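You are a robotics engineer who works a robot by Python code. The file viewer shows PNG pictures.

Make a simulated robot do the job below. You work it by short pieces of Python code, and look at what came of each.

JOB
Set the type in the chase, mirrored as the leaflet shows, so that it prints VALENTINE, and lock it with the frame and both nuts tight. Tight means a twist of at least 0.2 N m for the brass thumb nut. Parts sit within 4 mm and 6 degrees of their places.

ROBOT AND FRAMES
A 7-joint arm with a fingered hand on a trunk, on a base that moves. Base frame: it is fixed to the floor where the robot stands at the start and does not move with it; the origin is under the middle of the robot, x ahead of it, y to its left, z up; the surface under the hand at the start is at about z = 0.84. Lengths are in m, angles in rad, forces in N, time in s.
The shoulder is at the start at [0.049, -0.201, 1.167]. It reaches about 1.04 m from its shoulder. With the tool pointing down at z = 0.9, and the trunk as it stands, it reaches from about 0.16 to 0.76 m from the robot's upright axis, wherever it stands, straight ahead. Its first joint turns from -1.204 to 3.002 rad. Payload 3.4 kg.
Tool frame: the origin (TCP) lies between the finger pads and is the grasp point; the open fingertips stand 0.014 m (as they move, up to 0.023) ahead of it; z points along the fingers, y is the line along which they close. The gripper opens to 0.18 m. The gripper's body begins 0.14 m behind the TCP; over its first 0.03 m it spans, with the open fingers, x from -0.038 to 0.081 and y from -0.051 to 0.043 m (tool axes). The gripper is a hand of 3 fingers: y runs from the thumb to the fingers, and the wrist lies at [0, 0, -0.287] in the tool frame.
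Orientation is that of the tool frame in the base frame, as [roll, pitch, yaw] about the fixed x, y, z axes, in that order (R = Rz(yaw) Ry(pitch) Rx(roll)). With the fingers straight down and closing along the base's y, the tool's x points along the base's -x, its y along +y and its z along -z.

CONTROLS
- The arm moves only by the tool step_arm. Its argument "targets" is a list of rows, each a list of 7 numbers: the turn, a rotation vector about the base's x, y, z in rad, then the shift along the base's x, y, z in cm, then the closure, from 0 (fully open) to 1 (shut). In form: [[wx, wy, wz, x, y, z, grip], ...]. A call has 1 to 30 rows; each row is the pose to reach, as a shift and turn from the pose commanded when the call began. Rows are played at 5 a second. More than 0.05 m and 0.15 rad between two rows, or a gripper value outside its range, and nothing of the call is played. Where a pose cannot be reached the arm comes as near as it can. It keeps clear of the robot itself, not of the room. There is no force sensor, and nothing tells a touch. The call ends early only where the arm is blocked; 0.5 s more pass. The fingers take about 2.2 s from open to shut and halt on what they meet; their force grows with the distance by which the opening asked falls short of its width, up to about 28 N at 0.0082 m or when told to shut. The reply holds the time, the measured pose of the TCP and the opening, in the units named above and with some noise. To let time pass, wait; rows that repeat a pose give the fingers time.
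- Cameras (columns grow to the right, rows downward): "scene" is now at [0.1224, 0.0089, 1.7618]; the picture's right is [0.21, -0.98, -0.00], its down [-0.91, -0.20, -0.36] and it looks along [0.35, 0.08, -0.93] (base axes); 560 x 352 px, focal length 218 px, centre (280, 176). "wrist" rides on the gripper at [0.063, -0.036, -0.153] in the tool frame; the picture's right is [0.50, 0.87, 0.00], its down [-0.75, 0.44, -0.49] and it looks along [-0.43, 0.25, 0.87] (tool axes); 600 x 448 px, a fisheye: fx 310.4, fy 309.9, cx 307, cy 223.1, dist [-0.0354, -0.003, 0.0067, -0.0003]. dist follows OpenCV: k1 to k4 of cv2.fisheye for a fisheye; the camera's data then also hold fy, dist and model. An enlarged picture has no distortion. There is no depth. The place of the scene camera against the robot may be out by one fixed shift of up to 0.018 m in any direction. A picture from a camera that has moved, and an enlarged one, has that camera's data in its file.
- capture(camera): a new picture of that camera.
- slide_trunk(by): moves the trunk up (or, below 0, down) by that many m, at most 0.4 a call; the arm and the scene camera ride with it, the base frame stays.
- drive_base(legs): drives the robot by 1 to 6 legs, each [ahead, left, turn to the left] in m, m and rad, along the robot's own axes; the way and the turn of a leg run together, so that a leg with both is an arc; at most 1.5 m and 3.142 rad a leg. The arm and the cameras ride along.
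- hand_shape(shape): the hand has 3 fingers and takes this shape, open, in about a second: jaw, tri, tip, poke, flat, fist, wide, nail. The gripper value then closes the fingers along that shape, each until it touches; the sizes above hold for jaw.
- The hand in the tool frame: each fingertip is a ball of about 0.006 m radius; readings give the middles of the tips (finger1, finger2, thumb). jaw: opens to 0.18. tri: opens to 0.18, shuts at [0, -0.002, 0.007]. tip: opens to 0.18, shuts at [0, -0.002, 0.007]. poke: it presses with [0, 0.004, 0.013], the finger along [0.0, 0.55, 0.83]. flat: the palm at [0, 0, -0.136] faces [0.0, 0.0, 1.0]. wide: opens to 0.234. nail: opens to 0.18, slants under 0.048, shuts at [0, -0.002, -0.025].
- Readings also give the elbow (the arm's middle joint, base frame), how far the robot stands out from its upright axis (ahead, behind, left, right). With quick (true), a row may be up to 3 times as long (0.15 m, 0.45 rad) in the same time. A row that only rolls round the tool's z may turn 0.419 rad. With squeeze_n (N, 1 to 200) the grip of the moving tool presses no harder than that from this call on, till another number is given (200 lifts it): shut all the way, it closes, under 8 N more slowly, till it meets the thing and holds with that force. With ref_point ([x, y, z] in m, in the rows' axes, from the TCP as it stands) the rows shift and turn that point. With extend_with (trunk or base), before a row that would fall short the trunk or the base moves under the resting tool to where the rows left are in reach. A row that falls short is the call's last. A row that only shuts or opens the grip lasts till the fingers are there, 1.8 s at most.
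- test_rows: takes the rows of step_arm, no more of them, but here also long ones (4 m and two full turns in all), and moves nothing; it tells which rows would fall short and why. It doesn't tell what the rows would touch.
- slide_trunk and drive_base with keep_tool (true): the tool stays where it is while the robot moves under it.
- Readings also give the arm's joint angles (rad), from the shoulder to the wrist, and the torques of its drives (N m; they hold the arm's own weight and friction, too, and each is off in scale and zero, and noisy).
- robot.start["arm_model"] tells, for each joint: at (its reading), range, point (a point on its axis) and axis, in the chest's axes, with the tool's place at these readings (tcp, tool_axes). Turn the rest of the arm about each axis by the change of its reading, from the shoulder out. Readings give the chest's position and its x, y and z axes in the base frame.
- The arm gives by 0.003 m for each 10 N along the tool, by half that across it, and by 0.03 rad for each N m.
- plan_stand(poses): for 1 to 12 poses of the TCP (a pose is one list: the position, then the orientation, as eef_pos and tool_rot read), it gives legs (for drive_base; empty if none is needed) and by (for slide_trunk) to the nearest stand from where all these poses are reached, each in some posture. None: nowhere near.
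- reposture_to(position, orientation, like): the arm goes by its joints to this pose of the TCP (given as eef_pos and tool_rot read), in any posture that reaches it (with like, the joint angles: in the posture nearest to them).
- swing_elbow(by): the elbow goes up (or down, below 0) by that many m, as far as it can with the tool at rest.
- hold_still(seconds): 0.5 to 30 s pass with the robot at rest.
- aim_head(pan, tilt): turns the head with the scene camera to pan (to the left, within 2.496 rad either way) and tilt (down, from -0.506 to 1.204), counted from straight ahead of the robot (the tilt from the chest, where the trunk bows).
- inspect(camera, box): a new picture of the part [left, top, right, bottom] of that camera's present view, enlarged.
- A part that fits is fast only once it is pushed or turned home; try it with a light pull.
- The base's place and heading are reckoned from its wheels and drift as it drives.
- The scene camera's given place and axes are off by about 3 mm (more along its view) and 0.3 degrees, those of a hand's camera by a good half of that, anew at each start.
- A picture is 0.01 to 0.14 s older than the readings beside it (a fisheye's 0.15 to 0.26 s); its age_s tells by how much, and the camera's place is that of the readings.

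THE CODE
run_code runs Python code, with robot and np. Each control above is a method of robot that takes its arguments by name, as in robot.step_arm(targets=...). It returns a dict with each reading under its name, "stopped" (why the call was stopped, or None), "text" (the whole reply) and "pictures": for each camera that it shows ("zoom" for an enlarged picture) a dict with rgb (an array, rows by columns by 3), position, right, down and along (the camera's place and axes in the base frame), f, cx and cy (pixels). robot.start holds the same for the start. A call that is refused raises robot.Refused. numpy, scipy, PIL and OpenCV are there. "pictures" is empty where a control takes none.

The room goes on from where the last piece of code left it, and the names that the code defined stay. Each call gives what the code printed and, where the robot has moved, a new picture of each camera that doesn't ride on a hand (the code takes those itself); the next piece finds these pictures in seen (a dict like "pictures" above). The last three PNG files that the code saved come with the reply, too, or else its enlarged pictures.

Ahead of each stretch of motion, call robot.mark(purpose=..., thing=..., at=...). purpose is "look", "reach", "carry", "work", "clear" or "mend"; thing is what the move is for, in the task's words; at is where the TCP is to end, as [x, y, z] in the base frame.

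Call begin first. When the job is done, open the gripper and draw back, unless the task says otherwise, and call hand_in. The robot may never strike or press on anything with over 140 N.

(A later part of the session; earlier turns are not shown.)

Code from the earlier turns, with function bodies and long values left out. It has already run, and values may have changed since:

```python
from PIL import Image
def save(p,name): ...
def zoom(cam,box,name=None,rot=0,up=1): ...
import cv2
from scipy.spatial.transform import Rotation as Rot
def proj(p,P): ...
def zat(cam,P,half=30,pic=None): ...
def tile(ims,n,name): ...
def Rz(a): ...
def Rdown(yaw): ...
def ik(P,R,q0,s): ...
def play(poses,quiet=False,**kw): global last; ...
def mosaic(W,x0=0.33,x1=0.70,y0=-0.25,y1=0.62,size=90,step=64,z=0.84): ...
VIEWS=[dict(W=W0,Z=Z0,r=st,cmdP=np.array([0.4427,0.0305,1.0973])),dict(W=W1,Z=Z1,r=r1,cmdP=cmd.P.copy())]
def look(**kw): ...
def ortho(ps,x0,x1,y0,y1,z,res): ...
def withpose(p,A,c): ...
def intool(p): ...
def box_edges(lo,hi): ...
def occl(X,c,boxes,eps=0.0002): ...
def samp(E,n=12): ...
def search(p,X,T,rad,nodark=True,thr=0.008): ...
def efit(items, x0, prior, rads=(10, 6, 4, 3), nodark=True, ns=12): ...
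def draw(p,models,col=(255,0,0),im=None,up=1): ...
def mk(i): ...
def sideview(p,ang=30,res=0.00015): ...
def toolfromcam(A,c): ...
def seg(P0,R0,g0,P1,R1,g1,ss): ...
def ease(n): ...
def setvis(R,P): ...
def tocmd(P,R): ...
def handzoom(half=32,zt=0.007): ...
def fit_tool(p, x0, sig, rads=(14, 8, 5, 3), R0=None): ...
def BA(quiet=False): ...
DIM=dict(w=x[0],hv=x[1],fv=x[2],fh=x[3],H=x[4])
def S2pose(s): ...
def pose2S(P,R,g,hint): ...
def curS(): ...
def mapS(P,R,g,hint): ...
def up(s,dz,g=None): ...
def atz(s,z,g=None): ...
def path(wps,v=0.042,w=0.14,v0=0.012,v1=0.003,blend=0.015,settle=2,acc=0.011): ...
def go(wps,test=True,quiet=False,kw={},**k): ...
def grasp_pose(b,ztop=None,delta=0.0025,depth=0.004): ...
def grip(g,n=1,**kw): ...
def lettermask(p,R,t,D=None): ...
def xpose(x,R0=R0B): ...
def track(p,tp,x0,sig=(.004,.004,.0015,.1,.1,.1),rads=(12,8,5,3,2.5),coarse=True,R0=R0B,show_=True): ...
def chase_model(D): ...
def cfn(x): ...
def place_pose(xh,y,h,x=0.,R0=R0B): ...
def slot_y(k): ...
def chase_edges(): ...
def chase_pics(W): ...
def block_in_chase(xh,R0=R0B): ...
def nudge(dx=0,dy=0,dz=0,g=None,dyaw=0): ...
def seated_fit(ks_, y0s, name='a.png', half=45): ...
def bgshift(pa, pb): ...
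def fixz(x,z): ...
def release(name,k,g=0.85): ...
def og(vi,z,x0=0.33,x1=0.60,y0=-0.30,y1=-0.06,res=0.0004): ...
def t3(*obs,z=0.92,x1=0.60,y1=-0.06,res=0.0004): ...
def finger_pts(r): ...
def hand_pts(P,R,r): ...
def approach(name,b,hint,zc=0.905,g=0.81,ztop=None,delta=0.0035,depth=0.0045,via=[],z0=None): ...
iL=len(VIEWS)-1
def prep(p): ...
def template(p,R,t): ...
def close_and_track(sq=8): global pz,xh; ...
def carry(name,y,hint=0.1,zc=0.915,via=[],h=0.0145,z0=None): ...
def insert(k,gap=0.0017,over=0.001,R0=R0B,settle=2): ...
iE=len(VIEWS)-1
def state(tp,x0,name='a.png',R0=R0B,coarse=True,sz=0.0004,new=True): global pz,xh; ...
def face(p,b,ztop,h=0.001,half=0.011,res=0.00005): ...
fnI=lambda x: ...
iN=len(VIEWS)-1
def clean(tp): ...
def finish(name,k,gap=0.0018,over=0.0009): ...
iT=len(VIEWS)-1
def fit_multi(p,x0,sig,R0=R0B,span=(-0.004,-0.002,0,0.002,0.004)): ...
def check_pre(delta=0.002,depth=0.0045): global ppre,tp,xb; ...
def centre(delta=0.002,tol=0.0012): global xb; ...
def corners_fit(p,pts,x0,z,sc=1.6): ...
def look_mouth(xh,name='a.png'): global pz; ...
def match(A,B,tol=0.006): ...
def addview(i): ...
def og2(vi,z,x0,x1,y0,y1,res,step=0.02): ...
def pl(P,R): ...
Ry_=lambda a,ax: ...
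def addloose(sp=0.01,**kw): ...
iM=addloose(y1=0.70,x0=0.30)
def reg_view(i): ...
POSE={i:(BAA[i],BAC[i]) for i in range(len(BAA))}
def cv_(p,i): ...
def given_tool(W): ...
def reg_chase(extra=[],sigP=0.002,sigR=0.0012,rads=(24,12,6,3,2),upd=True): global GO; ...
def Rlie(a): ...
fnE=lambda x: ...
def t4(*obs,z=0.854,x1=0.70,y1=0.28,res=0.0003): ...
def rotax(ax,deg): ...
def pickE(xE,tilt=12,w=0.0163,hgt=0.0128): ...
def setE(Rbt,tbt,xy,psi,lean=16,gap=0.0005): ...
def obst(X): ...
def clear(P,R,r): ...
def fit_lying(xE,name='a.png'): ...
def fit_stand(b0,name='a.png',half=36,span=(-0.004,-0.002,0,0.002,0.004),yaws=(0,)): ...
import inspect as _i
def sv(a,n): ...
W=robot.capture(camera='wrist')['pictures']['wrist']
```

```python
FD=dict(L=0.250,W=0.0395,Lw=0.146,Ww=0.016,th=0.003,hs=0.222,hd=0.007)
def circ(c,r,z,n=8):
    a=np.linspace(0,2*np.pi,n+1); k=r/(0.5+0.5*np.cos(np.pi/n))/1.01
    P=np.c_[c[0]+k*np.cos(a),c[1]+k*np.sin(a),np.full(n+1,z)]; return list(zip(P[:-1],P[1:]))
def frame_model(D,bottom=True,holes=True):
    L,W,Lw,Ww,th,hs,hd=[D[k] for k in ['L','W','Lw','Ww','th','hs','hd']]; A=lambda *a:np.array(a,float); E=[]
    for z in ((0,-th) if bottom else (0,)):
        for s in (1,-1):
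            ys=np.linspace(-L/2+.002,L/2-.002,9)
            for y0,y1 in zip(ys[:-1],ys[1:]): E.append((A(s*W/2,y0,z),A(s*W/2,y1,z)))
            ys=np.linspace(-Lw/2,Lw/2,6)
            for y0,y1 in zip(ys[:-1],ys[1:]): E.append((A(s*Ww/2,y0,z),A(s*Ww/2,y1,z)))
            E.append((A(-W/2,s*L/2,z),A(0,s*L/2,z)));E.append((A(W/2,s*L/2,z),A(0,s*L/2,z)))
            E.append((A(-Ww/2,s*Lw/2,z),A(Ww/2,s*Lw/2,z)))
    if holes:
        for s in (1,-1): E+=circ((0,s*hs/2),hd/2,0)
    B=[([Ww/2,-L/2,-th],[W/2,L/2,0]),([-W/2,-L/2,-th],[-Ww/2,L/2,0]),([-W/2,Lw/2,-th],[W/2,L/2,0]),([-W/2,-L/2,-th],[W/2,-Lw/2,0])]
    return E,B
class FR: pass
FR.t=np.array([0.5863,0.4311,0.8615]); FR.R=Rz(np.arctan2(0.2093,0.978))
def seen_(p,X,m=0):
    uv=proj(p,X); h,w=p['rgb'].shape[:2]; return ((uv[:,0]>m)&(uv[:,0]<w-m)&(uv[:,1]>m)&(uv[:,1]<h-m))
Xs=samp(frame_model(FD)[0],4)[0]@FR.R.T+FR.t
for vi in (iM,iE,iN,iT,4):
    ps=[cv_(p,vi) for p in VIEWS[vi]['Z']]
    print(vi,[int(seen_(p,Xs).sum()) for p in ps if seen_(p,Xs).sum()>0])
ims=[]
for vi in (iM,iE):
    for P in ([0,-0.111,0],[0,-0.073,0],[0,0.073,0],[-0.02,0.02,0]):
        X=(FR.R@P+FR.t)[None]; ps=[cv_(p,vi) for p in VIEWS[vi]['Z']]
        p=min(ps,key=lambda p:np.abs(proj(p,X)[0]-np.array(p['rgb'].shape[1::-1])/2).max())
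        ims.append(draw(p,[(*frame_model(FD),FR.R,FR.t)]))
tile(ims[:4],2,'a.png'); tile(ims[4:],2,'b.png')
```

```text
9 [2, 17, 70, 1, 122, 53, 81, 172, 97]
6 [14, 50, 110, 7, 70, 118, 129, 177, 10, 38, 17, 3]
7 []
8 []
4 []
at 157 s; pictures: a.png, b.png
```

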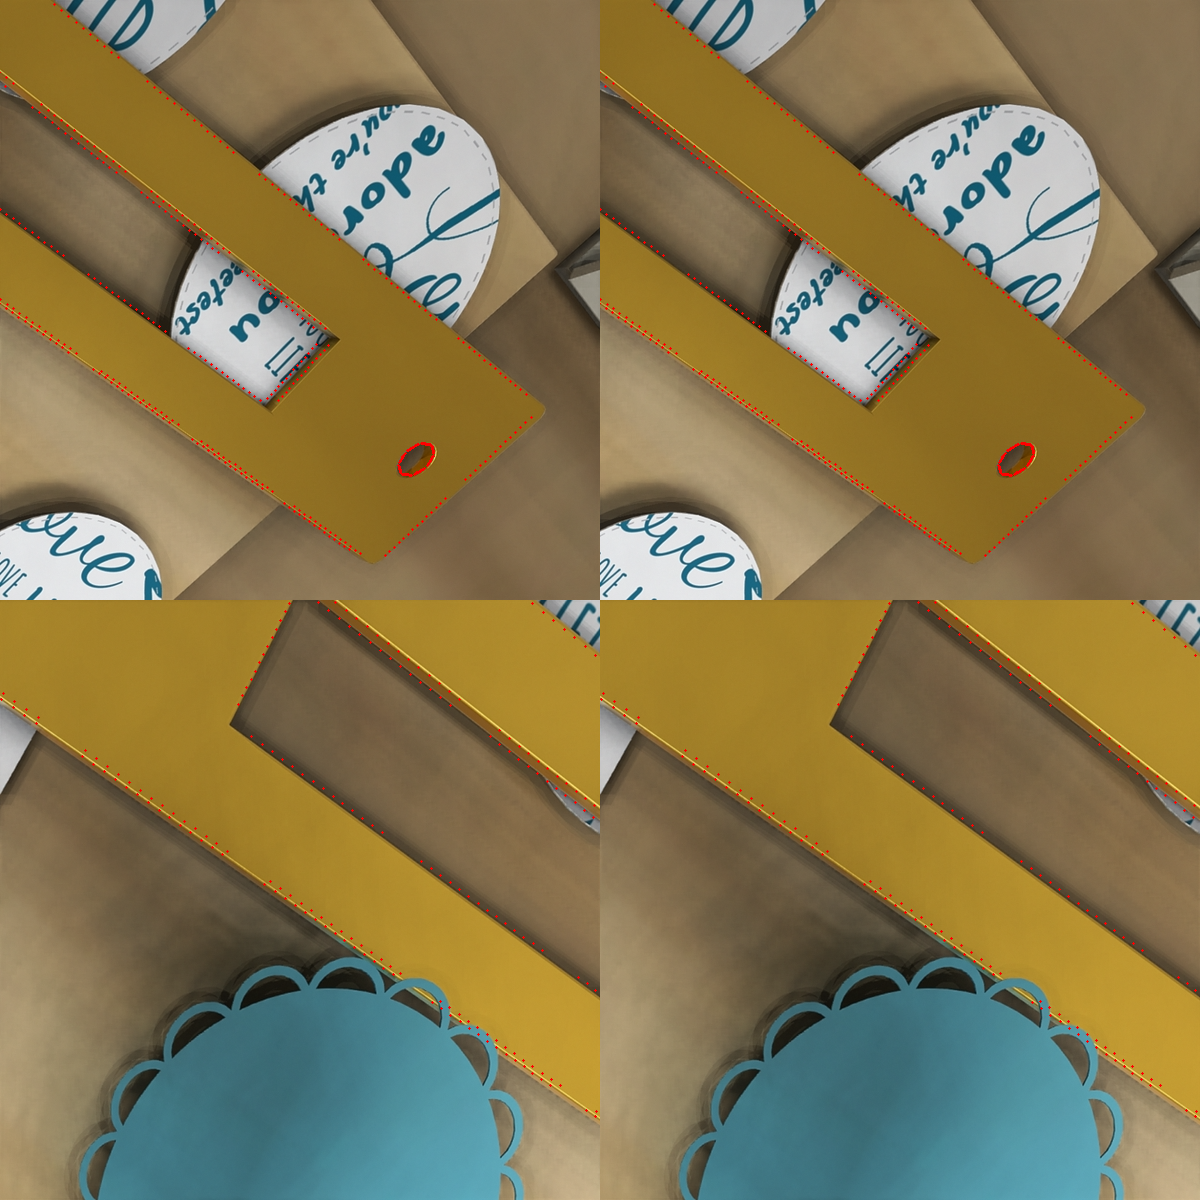

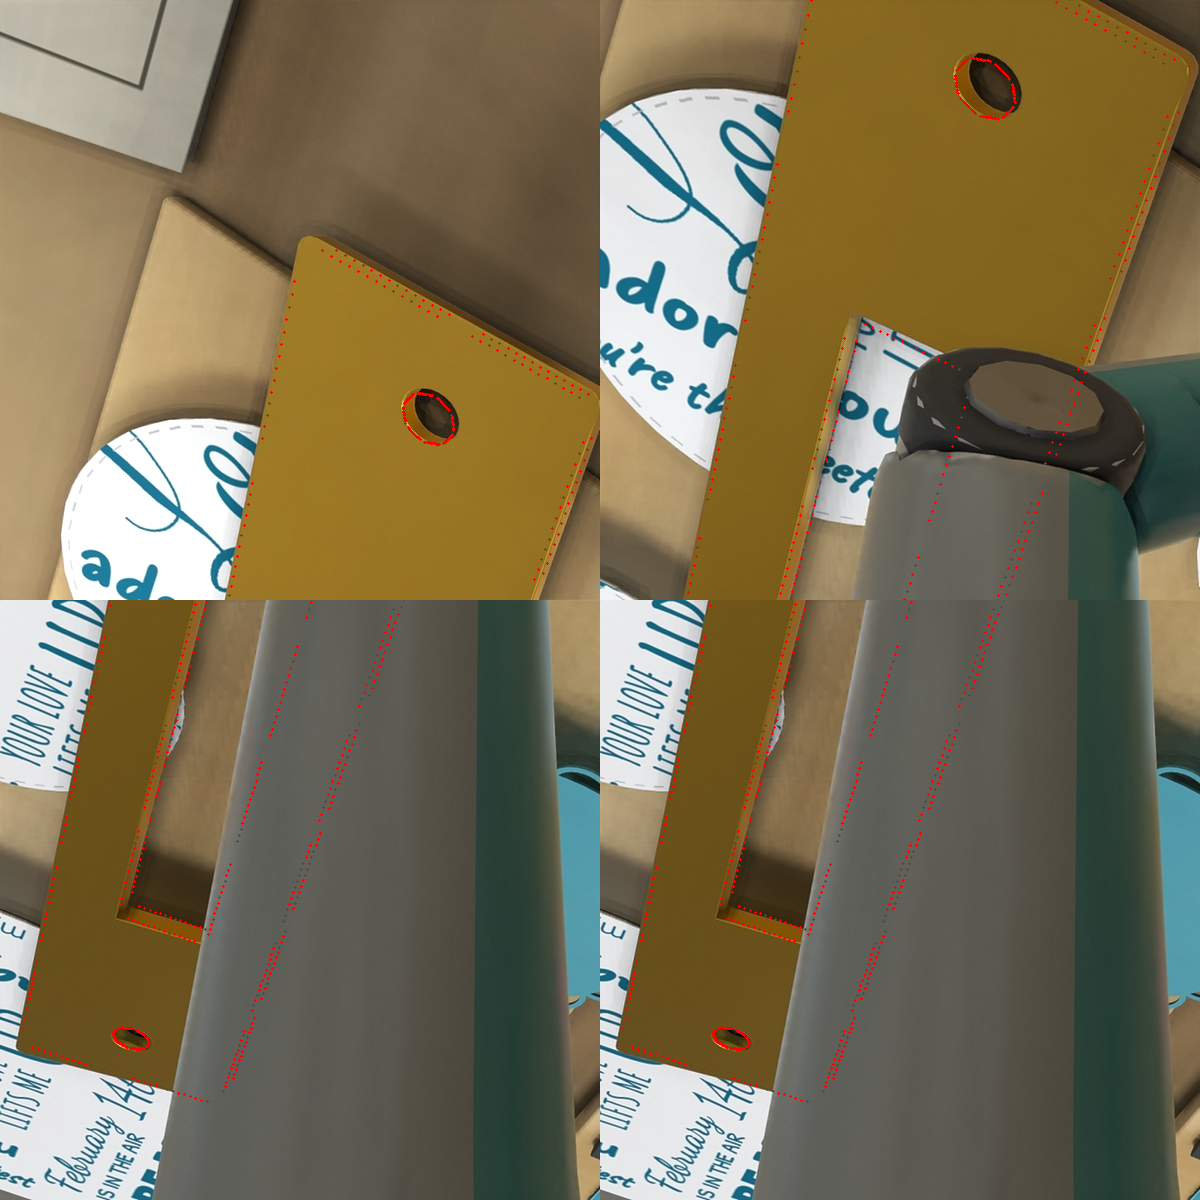

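```python
KF=['L','W','Lw','Ww','th','hs','hd']
def fitF(views,D0,R0,t0,rads=(14,8,5,3)):
    items=[]
    def DD(x): return dict(zip(KF,x[6:13]))
    for k,vi in enumerate(views):
        for p in VIEWS[vi]['Z']:
            p=cv_(p,vi)
            if seen_(p,Xs).sum()<5: continue
            prep(p); hsv=cv2.cvtColor(np.asarray(p['rgb']).astype(np.uint8),cv2.COLOR_RGB2HSV)
            br=cv2.dilate(((hsv[...,0]>14)&(hsv[...,0]<30)&(hsv[...,1]>165)).astype(np.uint8),np.ones((25,25)))>0
            p['teal']=p['teal']|~br
            items.append((p,lambda x:(*frame_model(DD(x)),Rot.from_rotvec(x[3:6]).as_matrix()@R0,t0+x[:3])))
    x0=np.r_[np.zeros(6),[D0[k] for k in KF]]
    x=efit(items,x0,lambda x:(x-x0)/np.r_[[.003]*3,[.02]*3,.004,.002,.002,.001,.001,.002,.001],rads=rads,nodark=False,ns=6)
    print((x*1000).round(2),efit.n,round(efit.rms,2)); return x,items
x,items=fitF([iM,iE],FD,FR.R,FR.t)
ims=[draw(p,[fn(x)]) for p,fn in items if seen_(p,Xs).sum()>60]
tile(ims[:9],3,'a.png')
tile([og2(vi,0.8615,0.485,0.575,0.39,0.49,0.000125,step=0.01) for vi in (iM,iE)],2,'b.png')
```

```text
[-1.3000e-01 -1.6000e-01 -1.0000e-01  1.2580e+01 -4.5880e+01  8.1000e-01
  2.5256e+02  3.9950e+01  1.4596e+02  1.6320e+01  3.1700e+00  2.2264e+02
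  7.5300e+00] 1199 0.58
at 157 s; pictures: a.png, b.png
```

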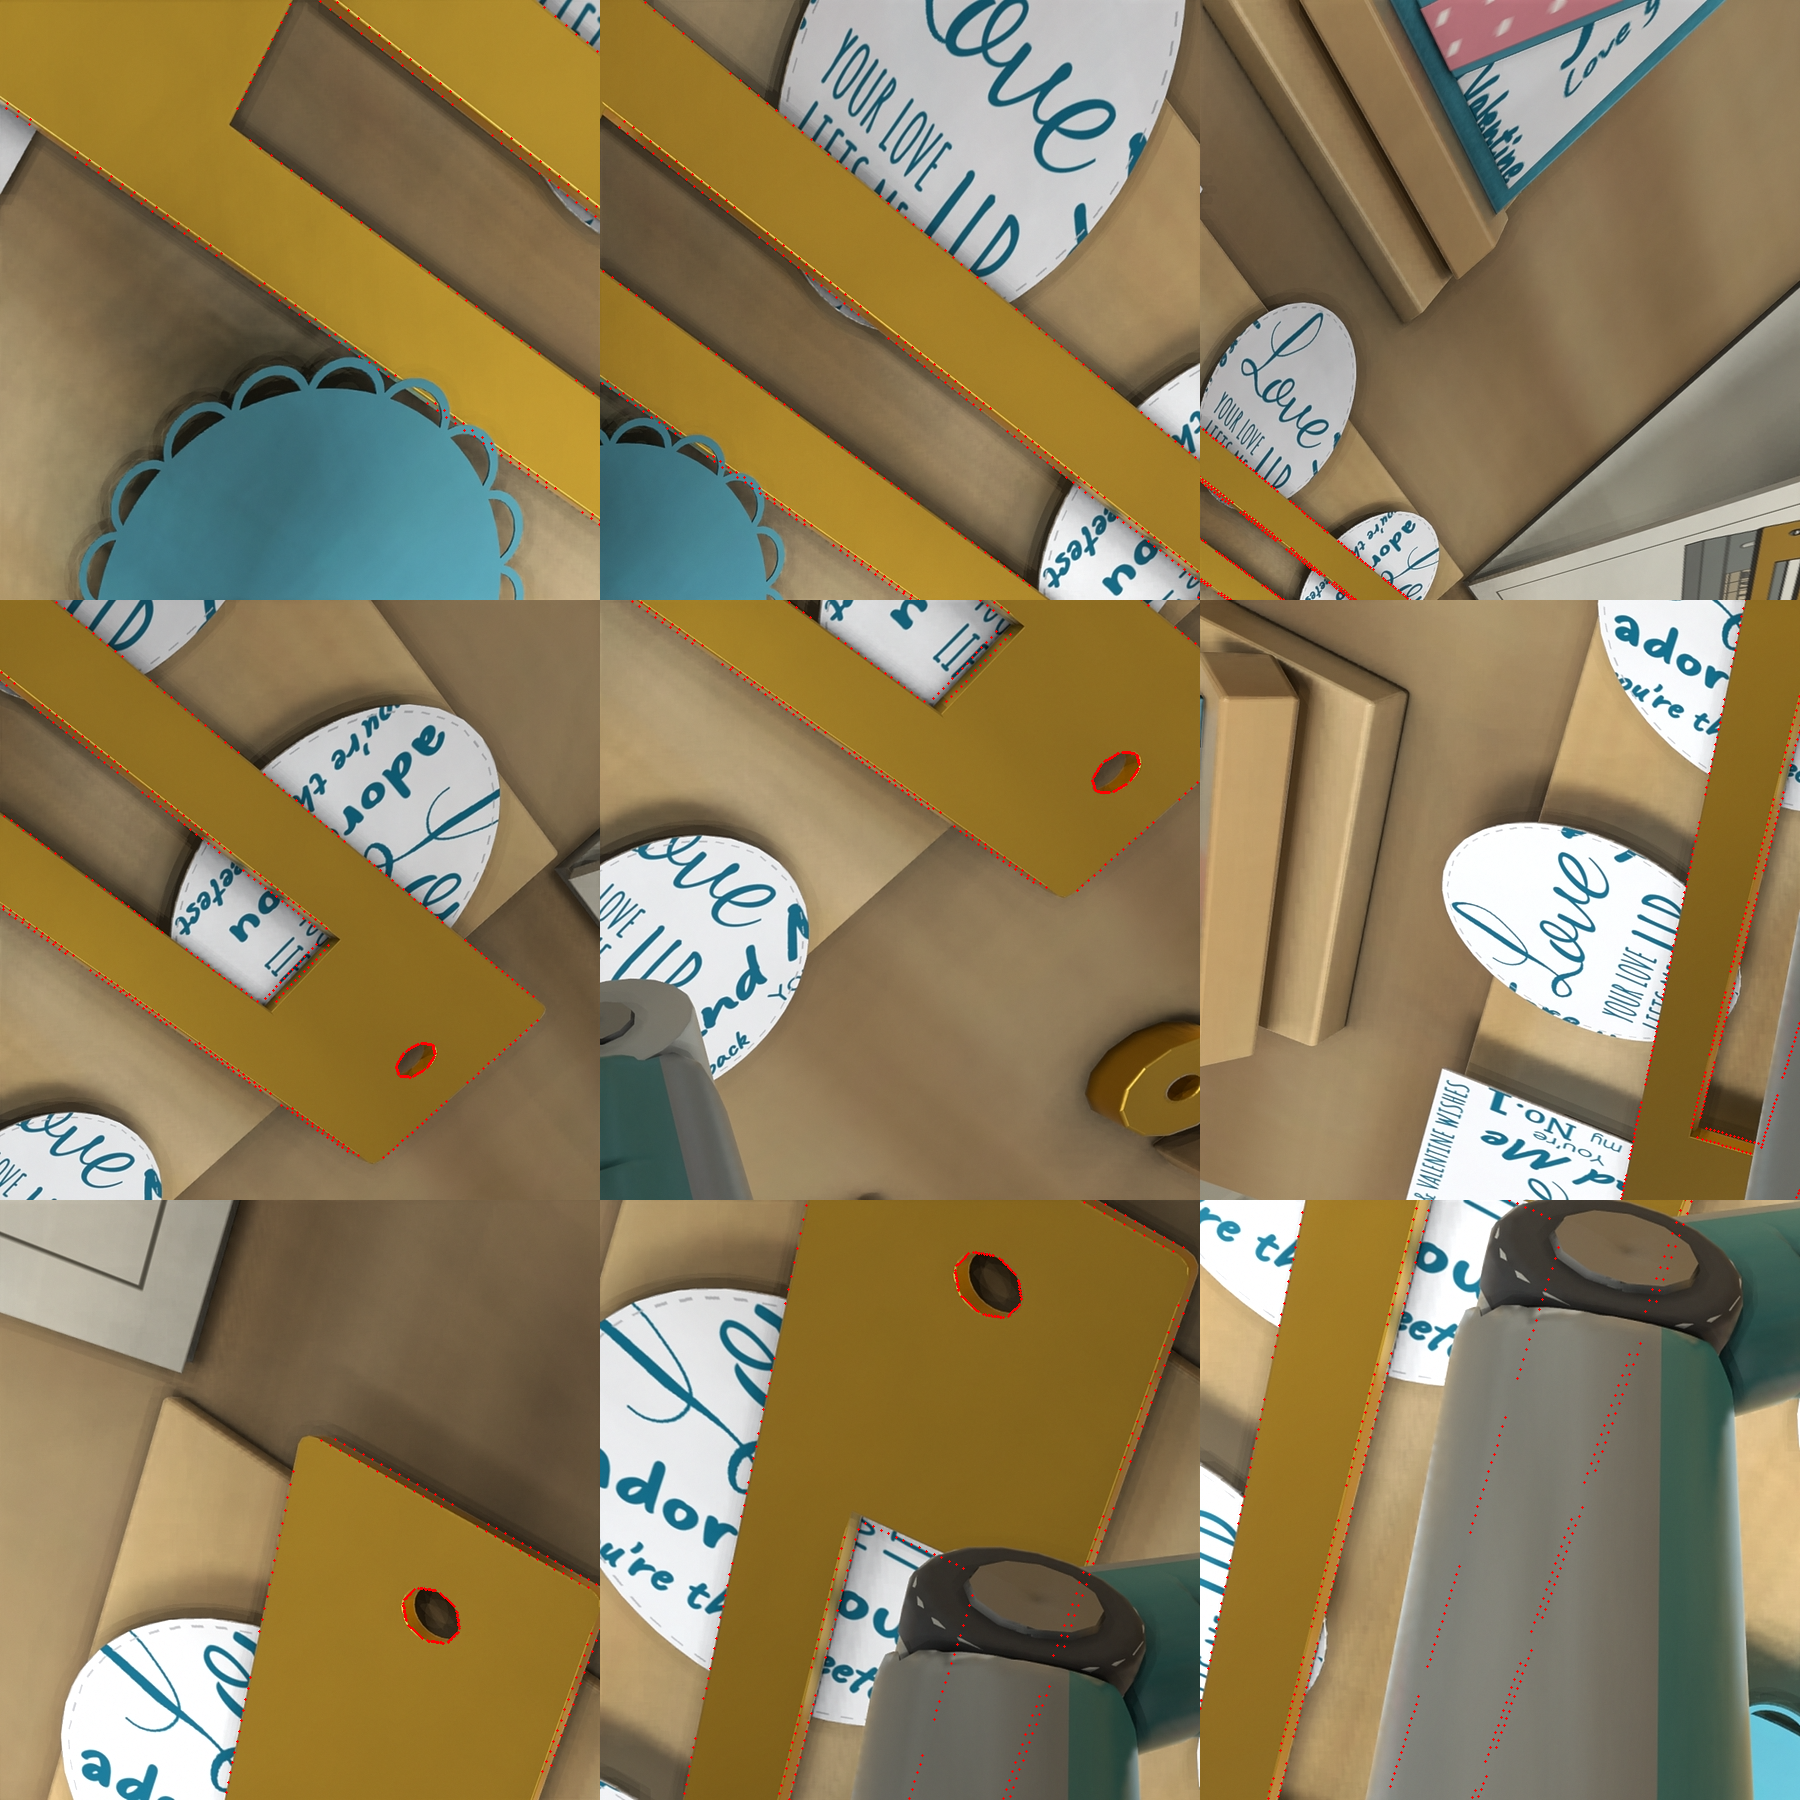

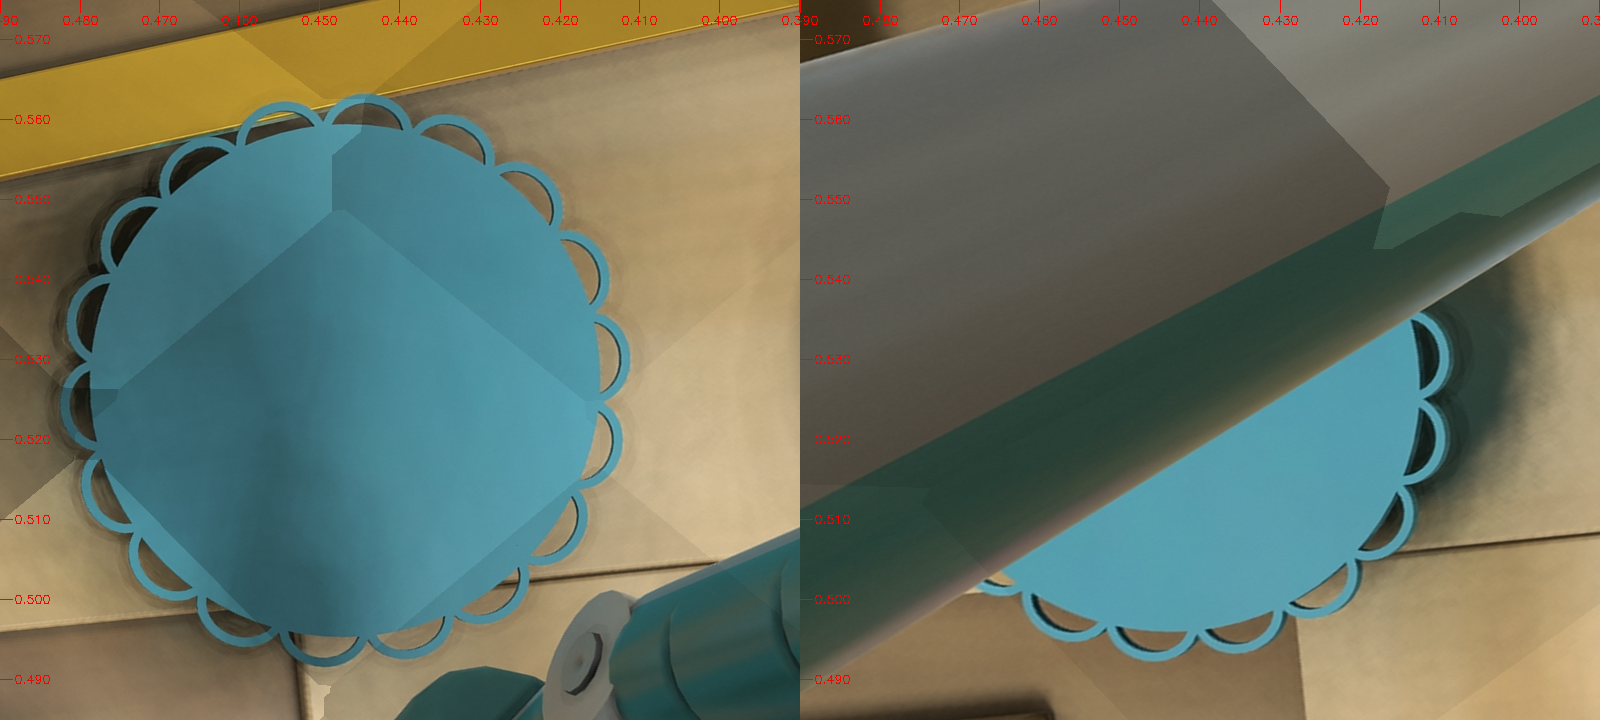

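```python
FD=dict(zip(KF,x[6:13])); FR.t0,FR.R0=FR.t.copy(),FR.R.copy()
FR.R=Rot.from_rotvec(x[3:6]).as_matrix()@FR.R0; FR.t=FR.t0+x[:3]
def g_r(r): return 1-(r-0.0062)/0.09
fyaw=np.arctan2(FR.R[1,0],FR.R[0,0]); print(np.degrees(fyaw))
Pg=FR.t+Rz(fyaw)@[-0.009,-0.030,0]; Pg[2]=0.8935
robot.mark(purpose='reach',thing='frame',at=[float(Pg[0]),float(Pg[1]),0.867])
s0=curS(); s1=mapS(Pg,Rdown(fyaw-np.pi/2),g_r(0.038),-1.3); print(s0,s1)
sa=up(s0,0.045); sb=up(s1,0.025)
r=go([sa,sb,s1],settle=3,v1=0.002)
iF=addloose(x0=0.46,x1=0.66,y0=0.28,y1=0.58,size=80,step=56)
POSE[iF]=reg_view(iF)
sv(og2(iF,0.8615,0.48,0.68,0.28,0.58,0.00025),'a.png'); sv(cv2.resize(np.array(VIEWS[iF]['W']['rgb']).astype(np.uint8),None,fx=2,fy=2),'b.png')
```

```text
12.12240402852098
[ 0.38600525  0.11076473  0.87639515  0.11397302 -0.06721331 -0.00293823
  0.85      ] [ 5.85998995e-01  3.97598460e-01  8.94748501e-01 -1.35172614e+00
 -8.86846434e-04  1.83209590e-03  6.46666667e-01]
t 160.9 stop None pos [0.5852, 0.3992, 0.8935] rot [3.138, -0.002, -1.358] w 0.0637 
 tips [[0.0335, 0.0186, 0.0071], [-0.0332, 0.0195, 0.0072], [0.0001, -0.0382, 0.0066]] 
 q [1.745, -0.129, -1.658, 0.904, -1.454, 1.543, 0.815] tq [27.89, -0.6, 8.25, -1.54, 0.87, -0.03, -0.06] 
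 cmd [0.586  0.3976 0.8947] [ 3.14  -0.    -1.352] 0.647 chest [0.0362, 0.1974, 1.1653] elbow [0.4262, 0.0793, 1.1914]
10 {(0, 10): 10, (6, 10): 28}
reg [ 0.42  1.85  2.04 -0.63  0.85  0.11] n 38 inl 24 sd [0.5  0.36 0.38 1.33 1.79 1.07]
at 161 s; pictures: scene, a.png, b.png
```

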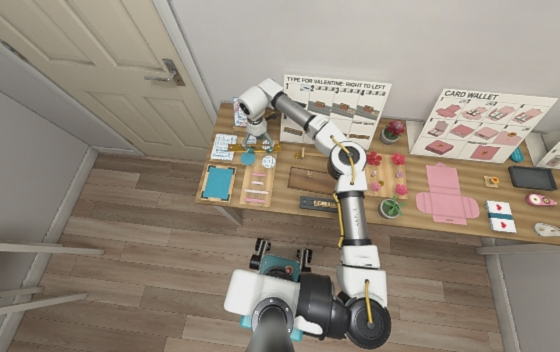

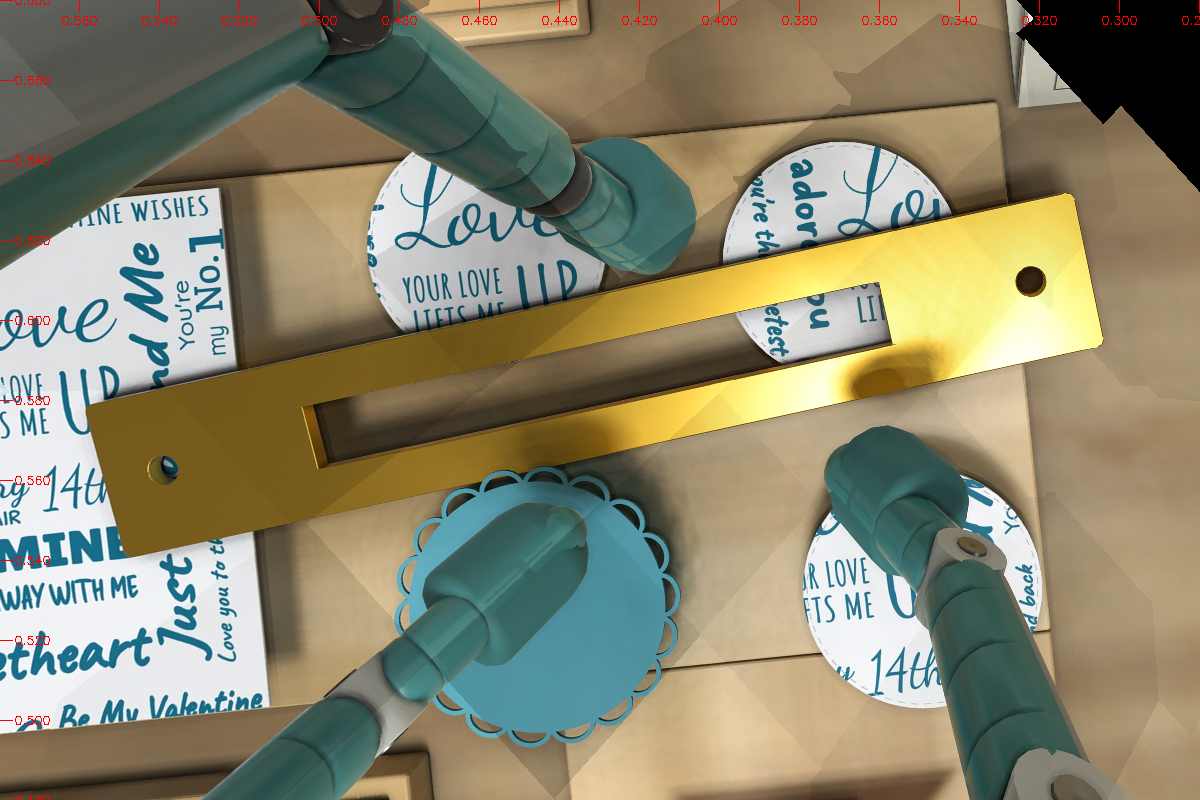

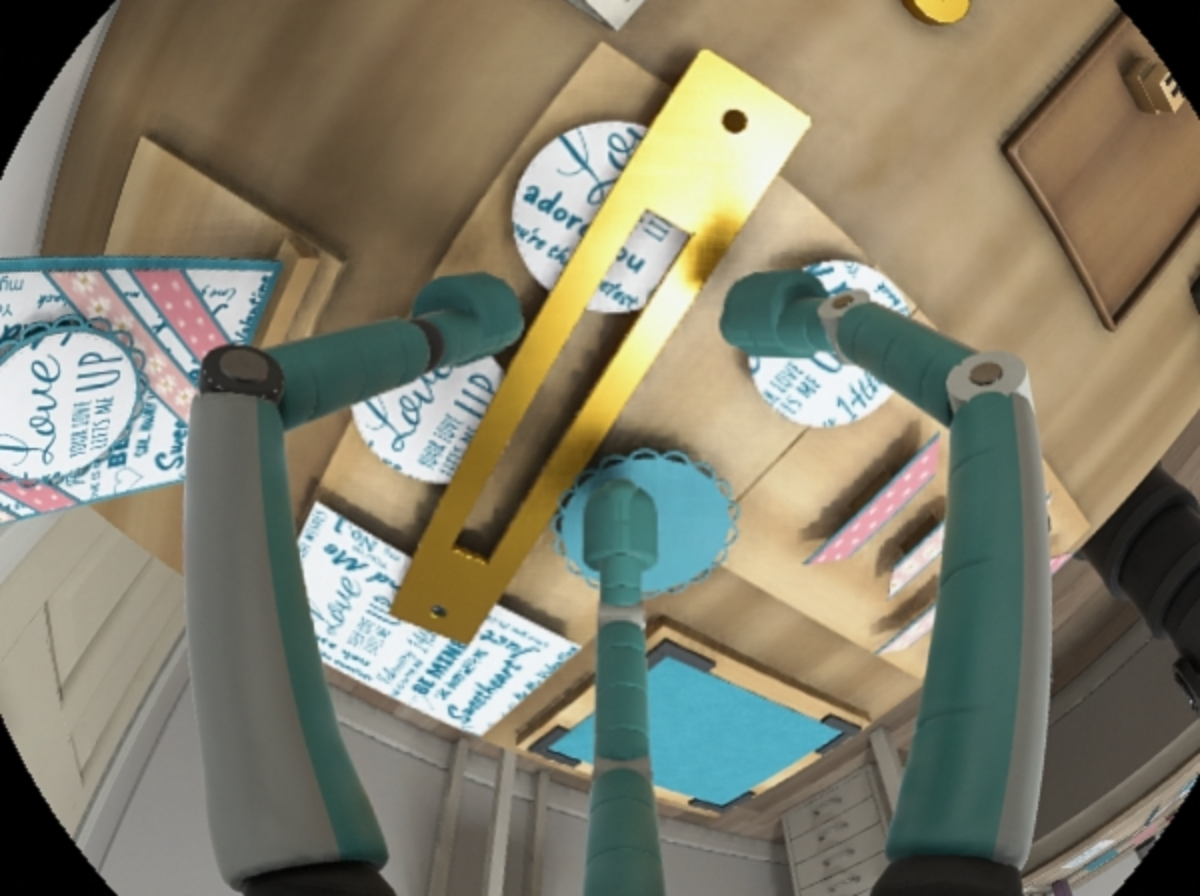

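```python
W=VIEWS[iF]['W']
z1=zoom('wrist',[255,215,325,285],'a.png')
# joint fit with a pose correction for the new view
def mask_brass(p):
    prep(p); hsv=cv2.cvtColor(np.asarray(p['rgb']).astype(np.uint8),cv2.COLOR_RGB2HSV)
    br=cv2.dilate((((hsv[...,0]>14)&(hsv[...,0]<35)&(hsv[...,1]>165))|((hsv[...,2]>245)&(hsv[...,0]>18)&(hsv[...,0]<35)&(hsv[...,1]>40))).astype(np.uint8),np.ones((25,25)))>0
    p['teal']=p['teal']|~br; return p
def fitF2(views,rads=(14,8,5,3),free=(iF,)):
    items=[]; R0,t0=FR.R,FR.t
    def DD(x): return dict(zip(KF,x[6:13]))
    for vi in views:
        for p in VIEWS[vi]['Z']:
            p=cv_(p,vi)
            if seen_(p,Xs).sum()<5: continue
            mask_brass(p)
            if vi in free:
                j=13+6*free.index(vi); c=POSE[vi][1]
                def fn(x,j=j,c=c):
                    Q=Rot.from_rotvec(x[j+3:j+6]).as_matrix().T
                    return (*frame_model(DD(x)),Q@Rot.from_rotvec(x[3:6]).as_matrix()@R0,c+Q@(t0+x[:3]-c-x[j:j+3]))
            else: fn=lambda x:(*frame_model(DD(x)),Rot.from_rotvec(x[3:6]).as_matrix()@R0,t0+x[:3])
            items.append((p,fn))
    x0=np.r_[np.zeros(6),[FD[k] for k in KF],np.zeros(6*len(free))]
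    x=efit(items,x0,lambda x:(x-x0)/np.r_[[.003]*3,[.02]*3,.004,.002,.002,.001,.001,.002,.001,([.001]*3+[.001]*3)*len(free)],rads=rads,nodark=False,ns=6)
    np.set_printoptions(suppress=True); print((x*1000).round(2),efit.n,round(efit.rms,2)); return x,items
x,items=fitF2([iM,iE,iF])
print(Rot.from_matrix(Rot.from_rotvec(x[3:6]).as_matrix()@FR.R).as_euler('xyz').round(4),FR.t+x[:3])
ims=[draw(p,[fn(x)]) for p,fn in items[-14:] if seen_(p,Xs).sum()>50]
tile(ims[:9],3,'b.png')
```

```text
[  0.05  -0.52   0.22   1.17   4.68   0.78 251.4   39.94 147.06  16.35
   3.27 221.64   7.72   0.15   0.15   0.56  -1.11   0.01  -0.12] 1994 0.68
[ 0.0048 -0.0432  0.2123] [0.58621583 0.43041927 0.86162335]
at 161 s; pictures: a.png, b.png
```

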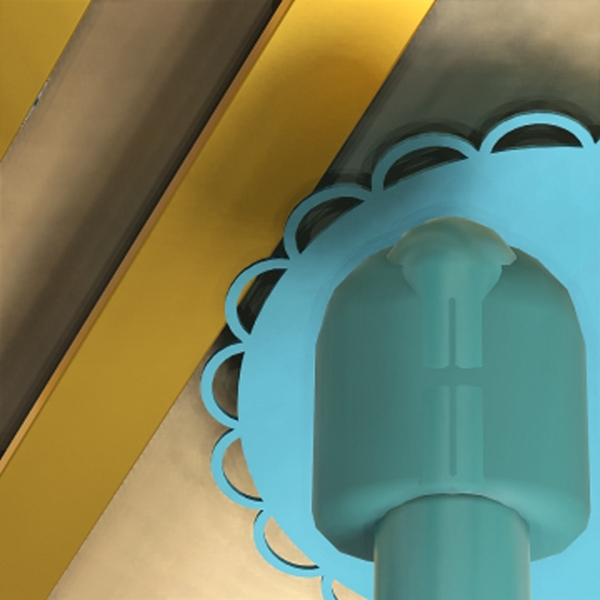

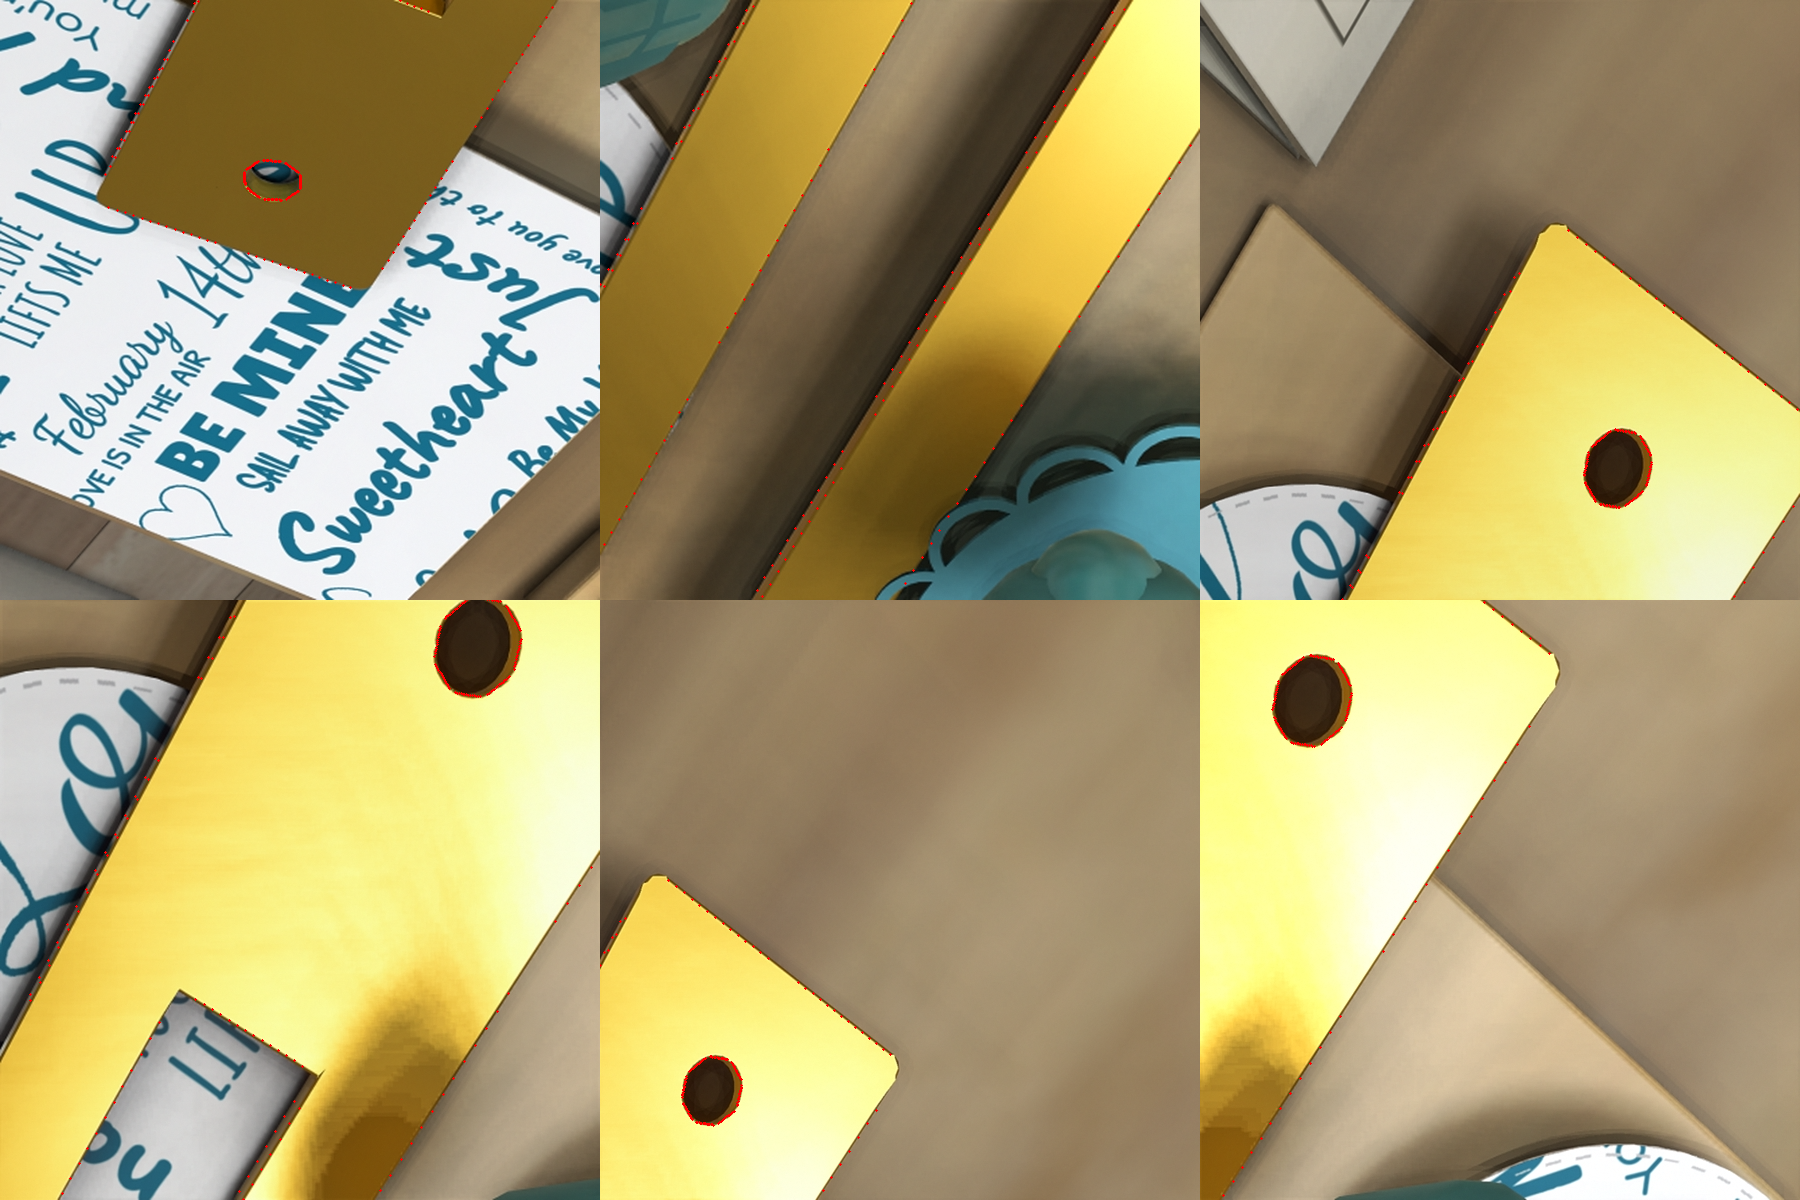

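```python
FD=dict(zip(KF,x[6:13])); FR.R=Rot.from_rotvec(x[3:6]).as_matrix()@FR.R; FR.t=FR.t+x[:3]
POSE[iF]=(Rot.from_rotvec(x[16:19]).as_matrix()@POSE[iF][0],POSE[iF][1]+x[13:16])
def sample(vi,P):
    out=np.zeros(P.shape[:-1]+(3,),np.float32); best=np.full(P.shape[:-1],-1.)
    for p in VIEWS[vi]['Z']:
        q=cv_(p,vi); uv=proj(q,P).astype(np.float32); h,w=q['rgb'].shape[:2]
        m=np.minimum(np.minimum(uv[...,0],w-1-uv[...,0]),np.minimum(uv[...,1],h-1-uv[...,1]))
        if m.max()<=0: continue
        im=cv2.remap(np.asarray(q['rgb']).astype(np.uint8),uv[...,0],uv[...,1],cv2.INTER_LINEAR); sel=(m>0)&(m>best); out[sel]=im[sel]; best[sel]=m[sel]
    return out
def patch(c,z,h=0.005,res=0.0001):
    a=np.arange(-h,h,res); X,Y=np.meshgrid(c[0]-a,c[1]-a,indexing='ij'); return np.stack([X,Y,np.full_like(X,z)],-1)
def ncc(a,b):
    a=a-a.mean();b=b-b.mean(); return float((a*b).sum()/np.sqrt((a*a).sum()*(b*b).sum()+1e-9))
def hgt(c,va,vb,zs=np.arange(0.853,0.867,0.0002),f=lambda im:(im[...,2]-im[...,0])/(im.sum(-1)+30),h=0.005):
    sc=[ncc(f(sample(va,patch(c,z,h))),f(sample(vb,patch(c,z,h)))) for z in zs]; k=int(np.argmax(sc)); return round(zs[k],4),round(sc[k],2)
for a in range(0,360,30):
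    c=np.array([0.5278,0.4463])+0.0335*np.array([np.cos(np.radians(a)),np.sin(np.radians(a))])
    print('scallop',a,hgt(c,iM,iF))
gray=lambda im:np.log(im[...,0]+30)
for nm,c in [('love',(0.607,0.47)),('love',(0.607,0.455)),('love',(0.625,0.472)),('d2',(0.63,0.378)),('d2',(0.625,0.387)),('d2',(0.635,0.355)),('d2',(0.595,0.385)),('d3',(0.53,0.325)),('card',(0.525,0.524)),('card',(0.535,0.524))]:
    print(nm,c,hgt(c,iM,iF,f=gray,h=0.004),hgt(c,iE,iF,f=gray,h=0.004))
for t in (-0.02,0.02):
    print([ (FR.t+FR.R@[t,s,0])[2].round(4) for s in (-0.125,-0.06,0,0.03,0.125)])
print(FD)
```

```text
scallop 0 (np.float64(0.8612), 0.98)
scallop 30 (np.float64(0.8612), 0.99)
scallop 60 (np.float64(0.8608), 0.98)
scallop 90 (np.float64(0.8604), 0.94)
scallop 120 (np.float64(0.8658), 0.6)
scallop 150 (np.float64(0.8596), 0.95)
scallop 180 (np.float64(0.8594), 0.95)
scallop 210 (np.float64(0.8592), 0.95)
scallop 240 (np.float64(0.8592), 0.96)
scallop 270 (np.float64(0.8598), 0.98)
scallop 300 (np.float64(0.8604), 0.96)
scallop 330 (np.float64(0.8608), 0.97)
love (0.607, 0.47) (np.float64(0.8584), 0.94) (np.float64(0.858), 0.93)
love (0.607, 0.455) (np.float64(0.8584), 0.96) (np.float64(0.858), 0.91)
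love (0.625, 0.472) (np.float64(0.8582), 0.98) (np.float64(0.8582), 0.97)
d2 (0.63, 0.378) (np.float64(0.8584), 0.97) (np.float64(0.8584), 0.98)
d2 (0.625, 0.387) (np.float64(0.8584), 0.97) (np.float64(0.8582), 0.98)
d2 (0.635, 0.355) (np.float64(0.8586), 0.9) (np.float64(0.8582), 0.95)
d2 (0.595, 0.385) (np.float64(0.858), 0.97) (np.float64(0.858), 0.3)
d3 (0.53, 0.325) (np.float64(0.8582), 0.61) (np.float64(0.8584), 0.59)
card (0.525, 0.524) (np.float64(0.8584), 0.93) (np.float64(0.853), 0.22)
card (0.535, 0.524) (np.float64(0.8582), 0.94) (np.float64(0.8648), 0.24)
[np.float64(0.8602), np.float64(0.8605), np.float64(0.8608), np.float64(0.8609), np.float64(0.8614)]
[np.float64(0.8619), np.float64(0.8622), np.float64(0.8625), np.float64(0.8626), np.float64(0.8631)]
{'L': np.float64(0.2513961022031038), 'W': np.float64(0.03994171881681697), 'Lw': np.float64(0.14705973767933236), 'Ww': np.float64(0.016354618840336257), 'th': np.float64(0.0032704358514818945), 'hs': np.float64(0.2216412794260001), 'hd': np.float64(0.007722670818809876)}
at 161 s; pictures: none, as the robot has not moved
```

```python
ims=[]
for vi in range(len(VIEWS)):
    for nm,X in (('sc',[0.5278,0.4463,0.85]),('d3',[0.531,0.347,0.85])):
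        X=np.array(X)[None]; ps=[cv_(p,vi) for p in VIEWS[vi]['Z']]
        ps=[p for p in ps if seen_(p,X,40).all() and (X[0]-p['position'])@p['along']>0]
        d=X[0]-POSE[vi][1]; el=np.degrees(np.arctan2(-d[2],np.hypot(*d[:2])))
        print(vi,nm,len(ps),round(el),round(np.linalg.norm(d),2))
        if ps and el<50:
            p=min(ps,key=lambda p:np.abs(proj(p,X)[0]-np.array(p['rgb'].shape[1::-1])/2).max()); im=np.array(p['rgb']).astype(np.uint8).copy()
            cv2.putText(im,f'{vi}{nm}',(10,30),0,1,(255,0,0),2); ims.append(im)
if ims: tile(ims[:9],3,'a.png')
zoom('wrist',[395,200,495,300],'b.png',up=1.5)
p=zat('scene',np.array([0.55,0.42,0.85]),half=30); save(p,'c.png')
```

```text
0 sc 1 40 0.62
0 d3 1 46 0.55
1 sc 1 38 0.52
1 d3 2 46 0.45
2 sc 0 29 0.47
2 d3 0 36 0.39
3 sc 0 22 0.45
3 d3 0 28 0.36
4 sc 0 22 0.45
4 d3 0 28 0.36
5 sc 0 15 0.67
5 d3 0 17 0.57
6 sc 2 39 0.27
6 d3 2 57 0.2
7 sc 0 37 0.28
7 d3 0 51 0.21
8 sc 0 17 0.59
8 d3 0 20 0.5
9 sc 1 73 0.22
9 d3 1 53 0.27
10 sc 1 54 0.24
10 d3 1 62 0.22
at 161 s; pictures: a.png, b.png, c.png
```

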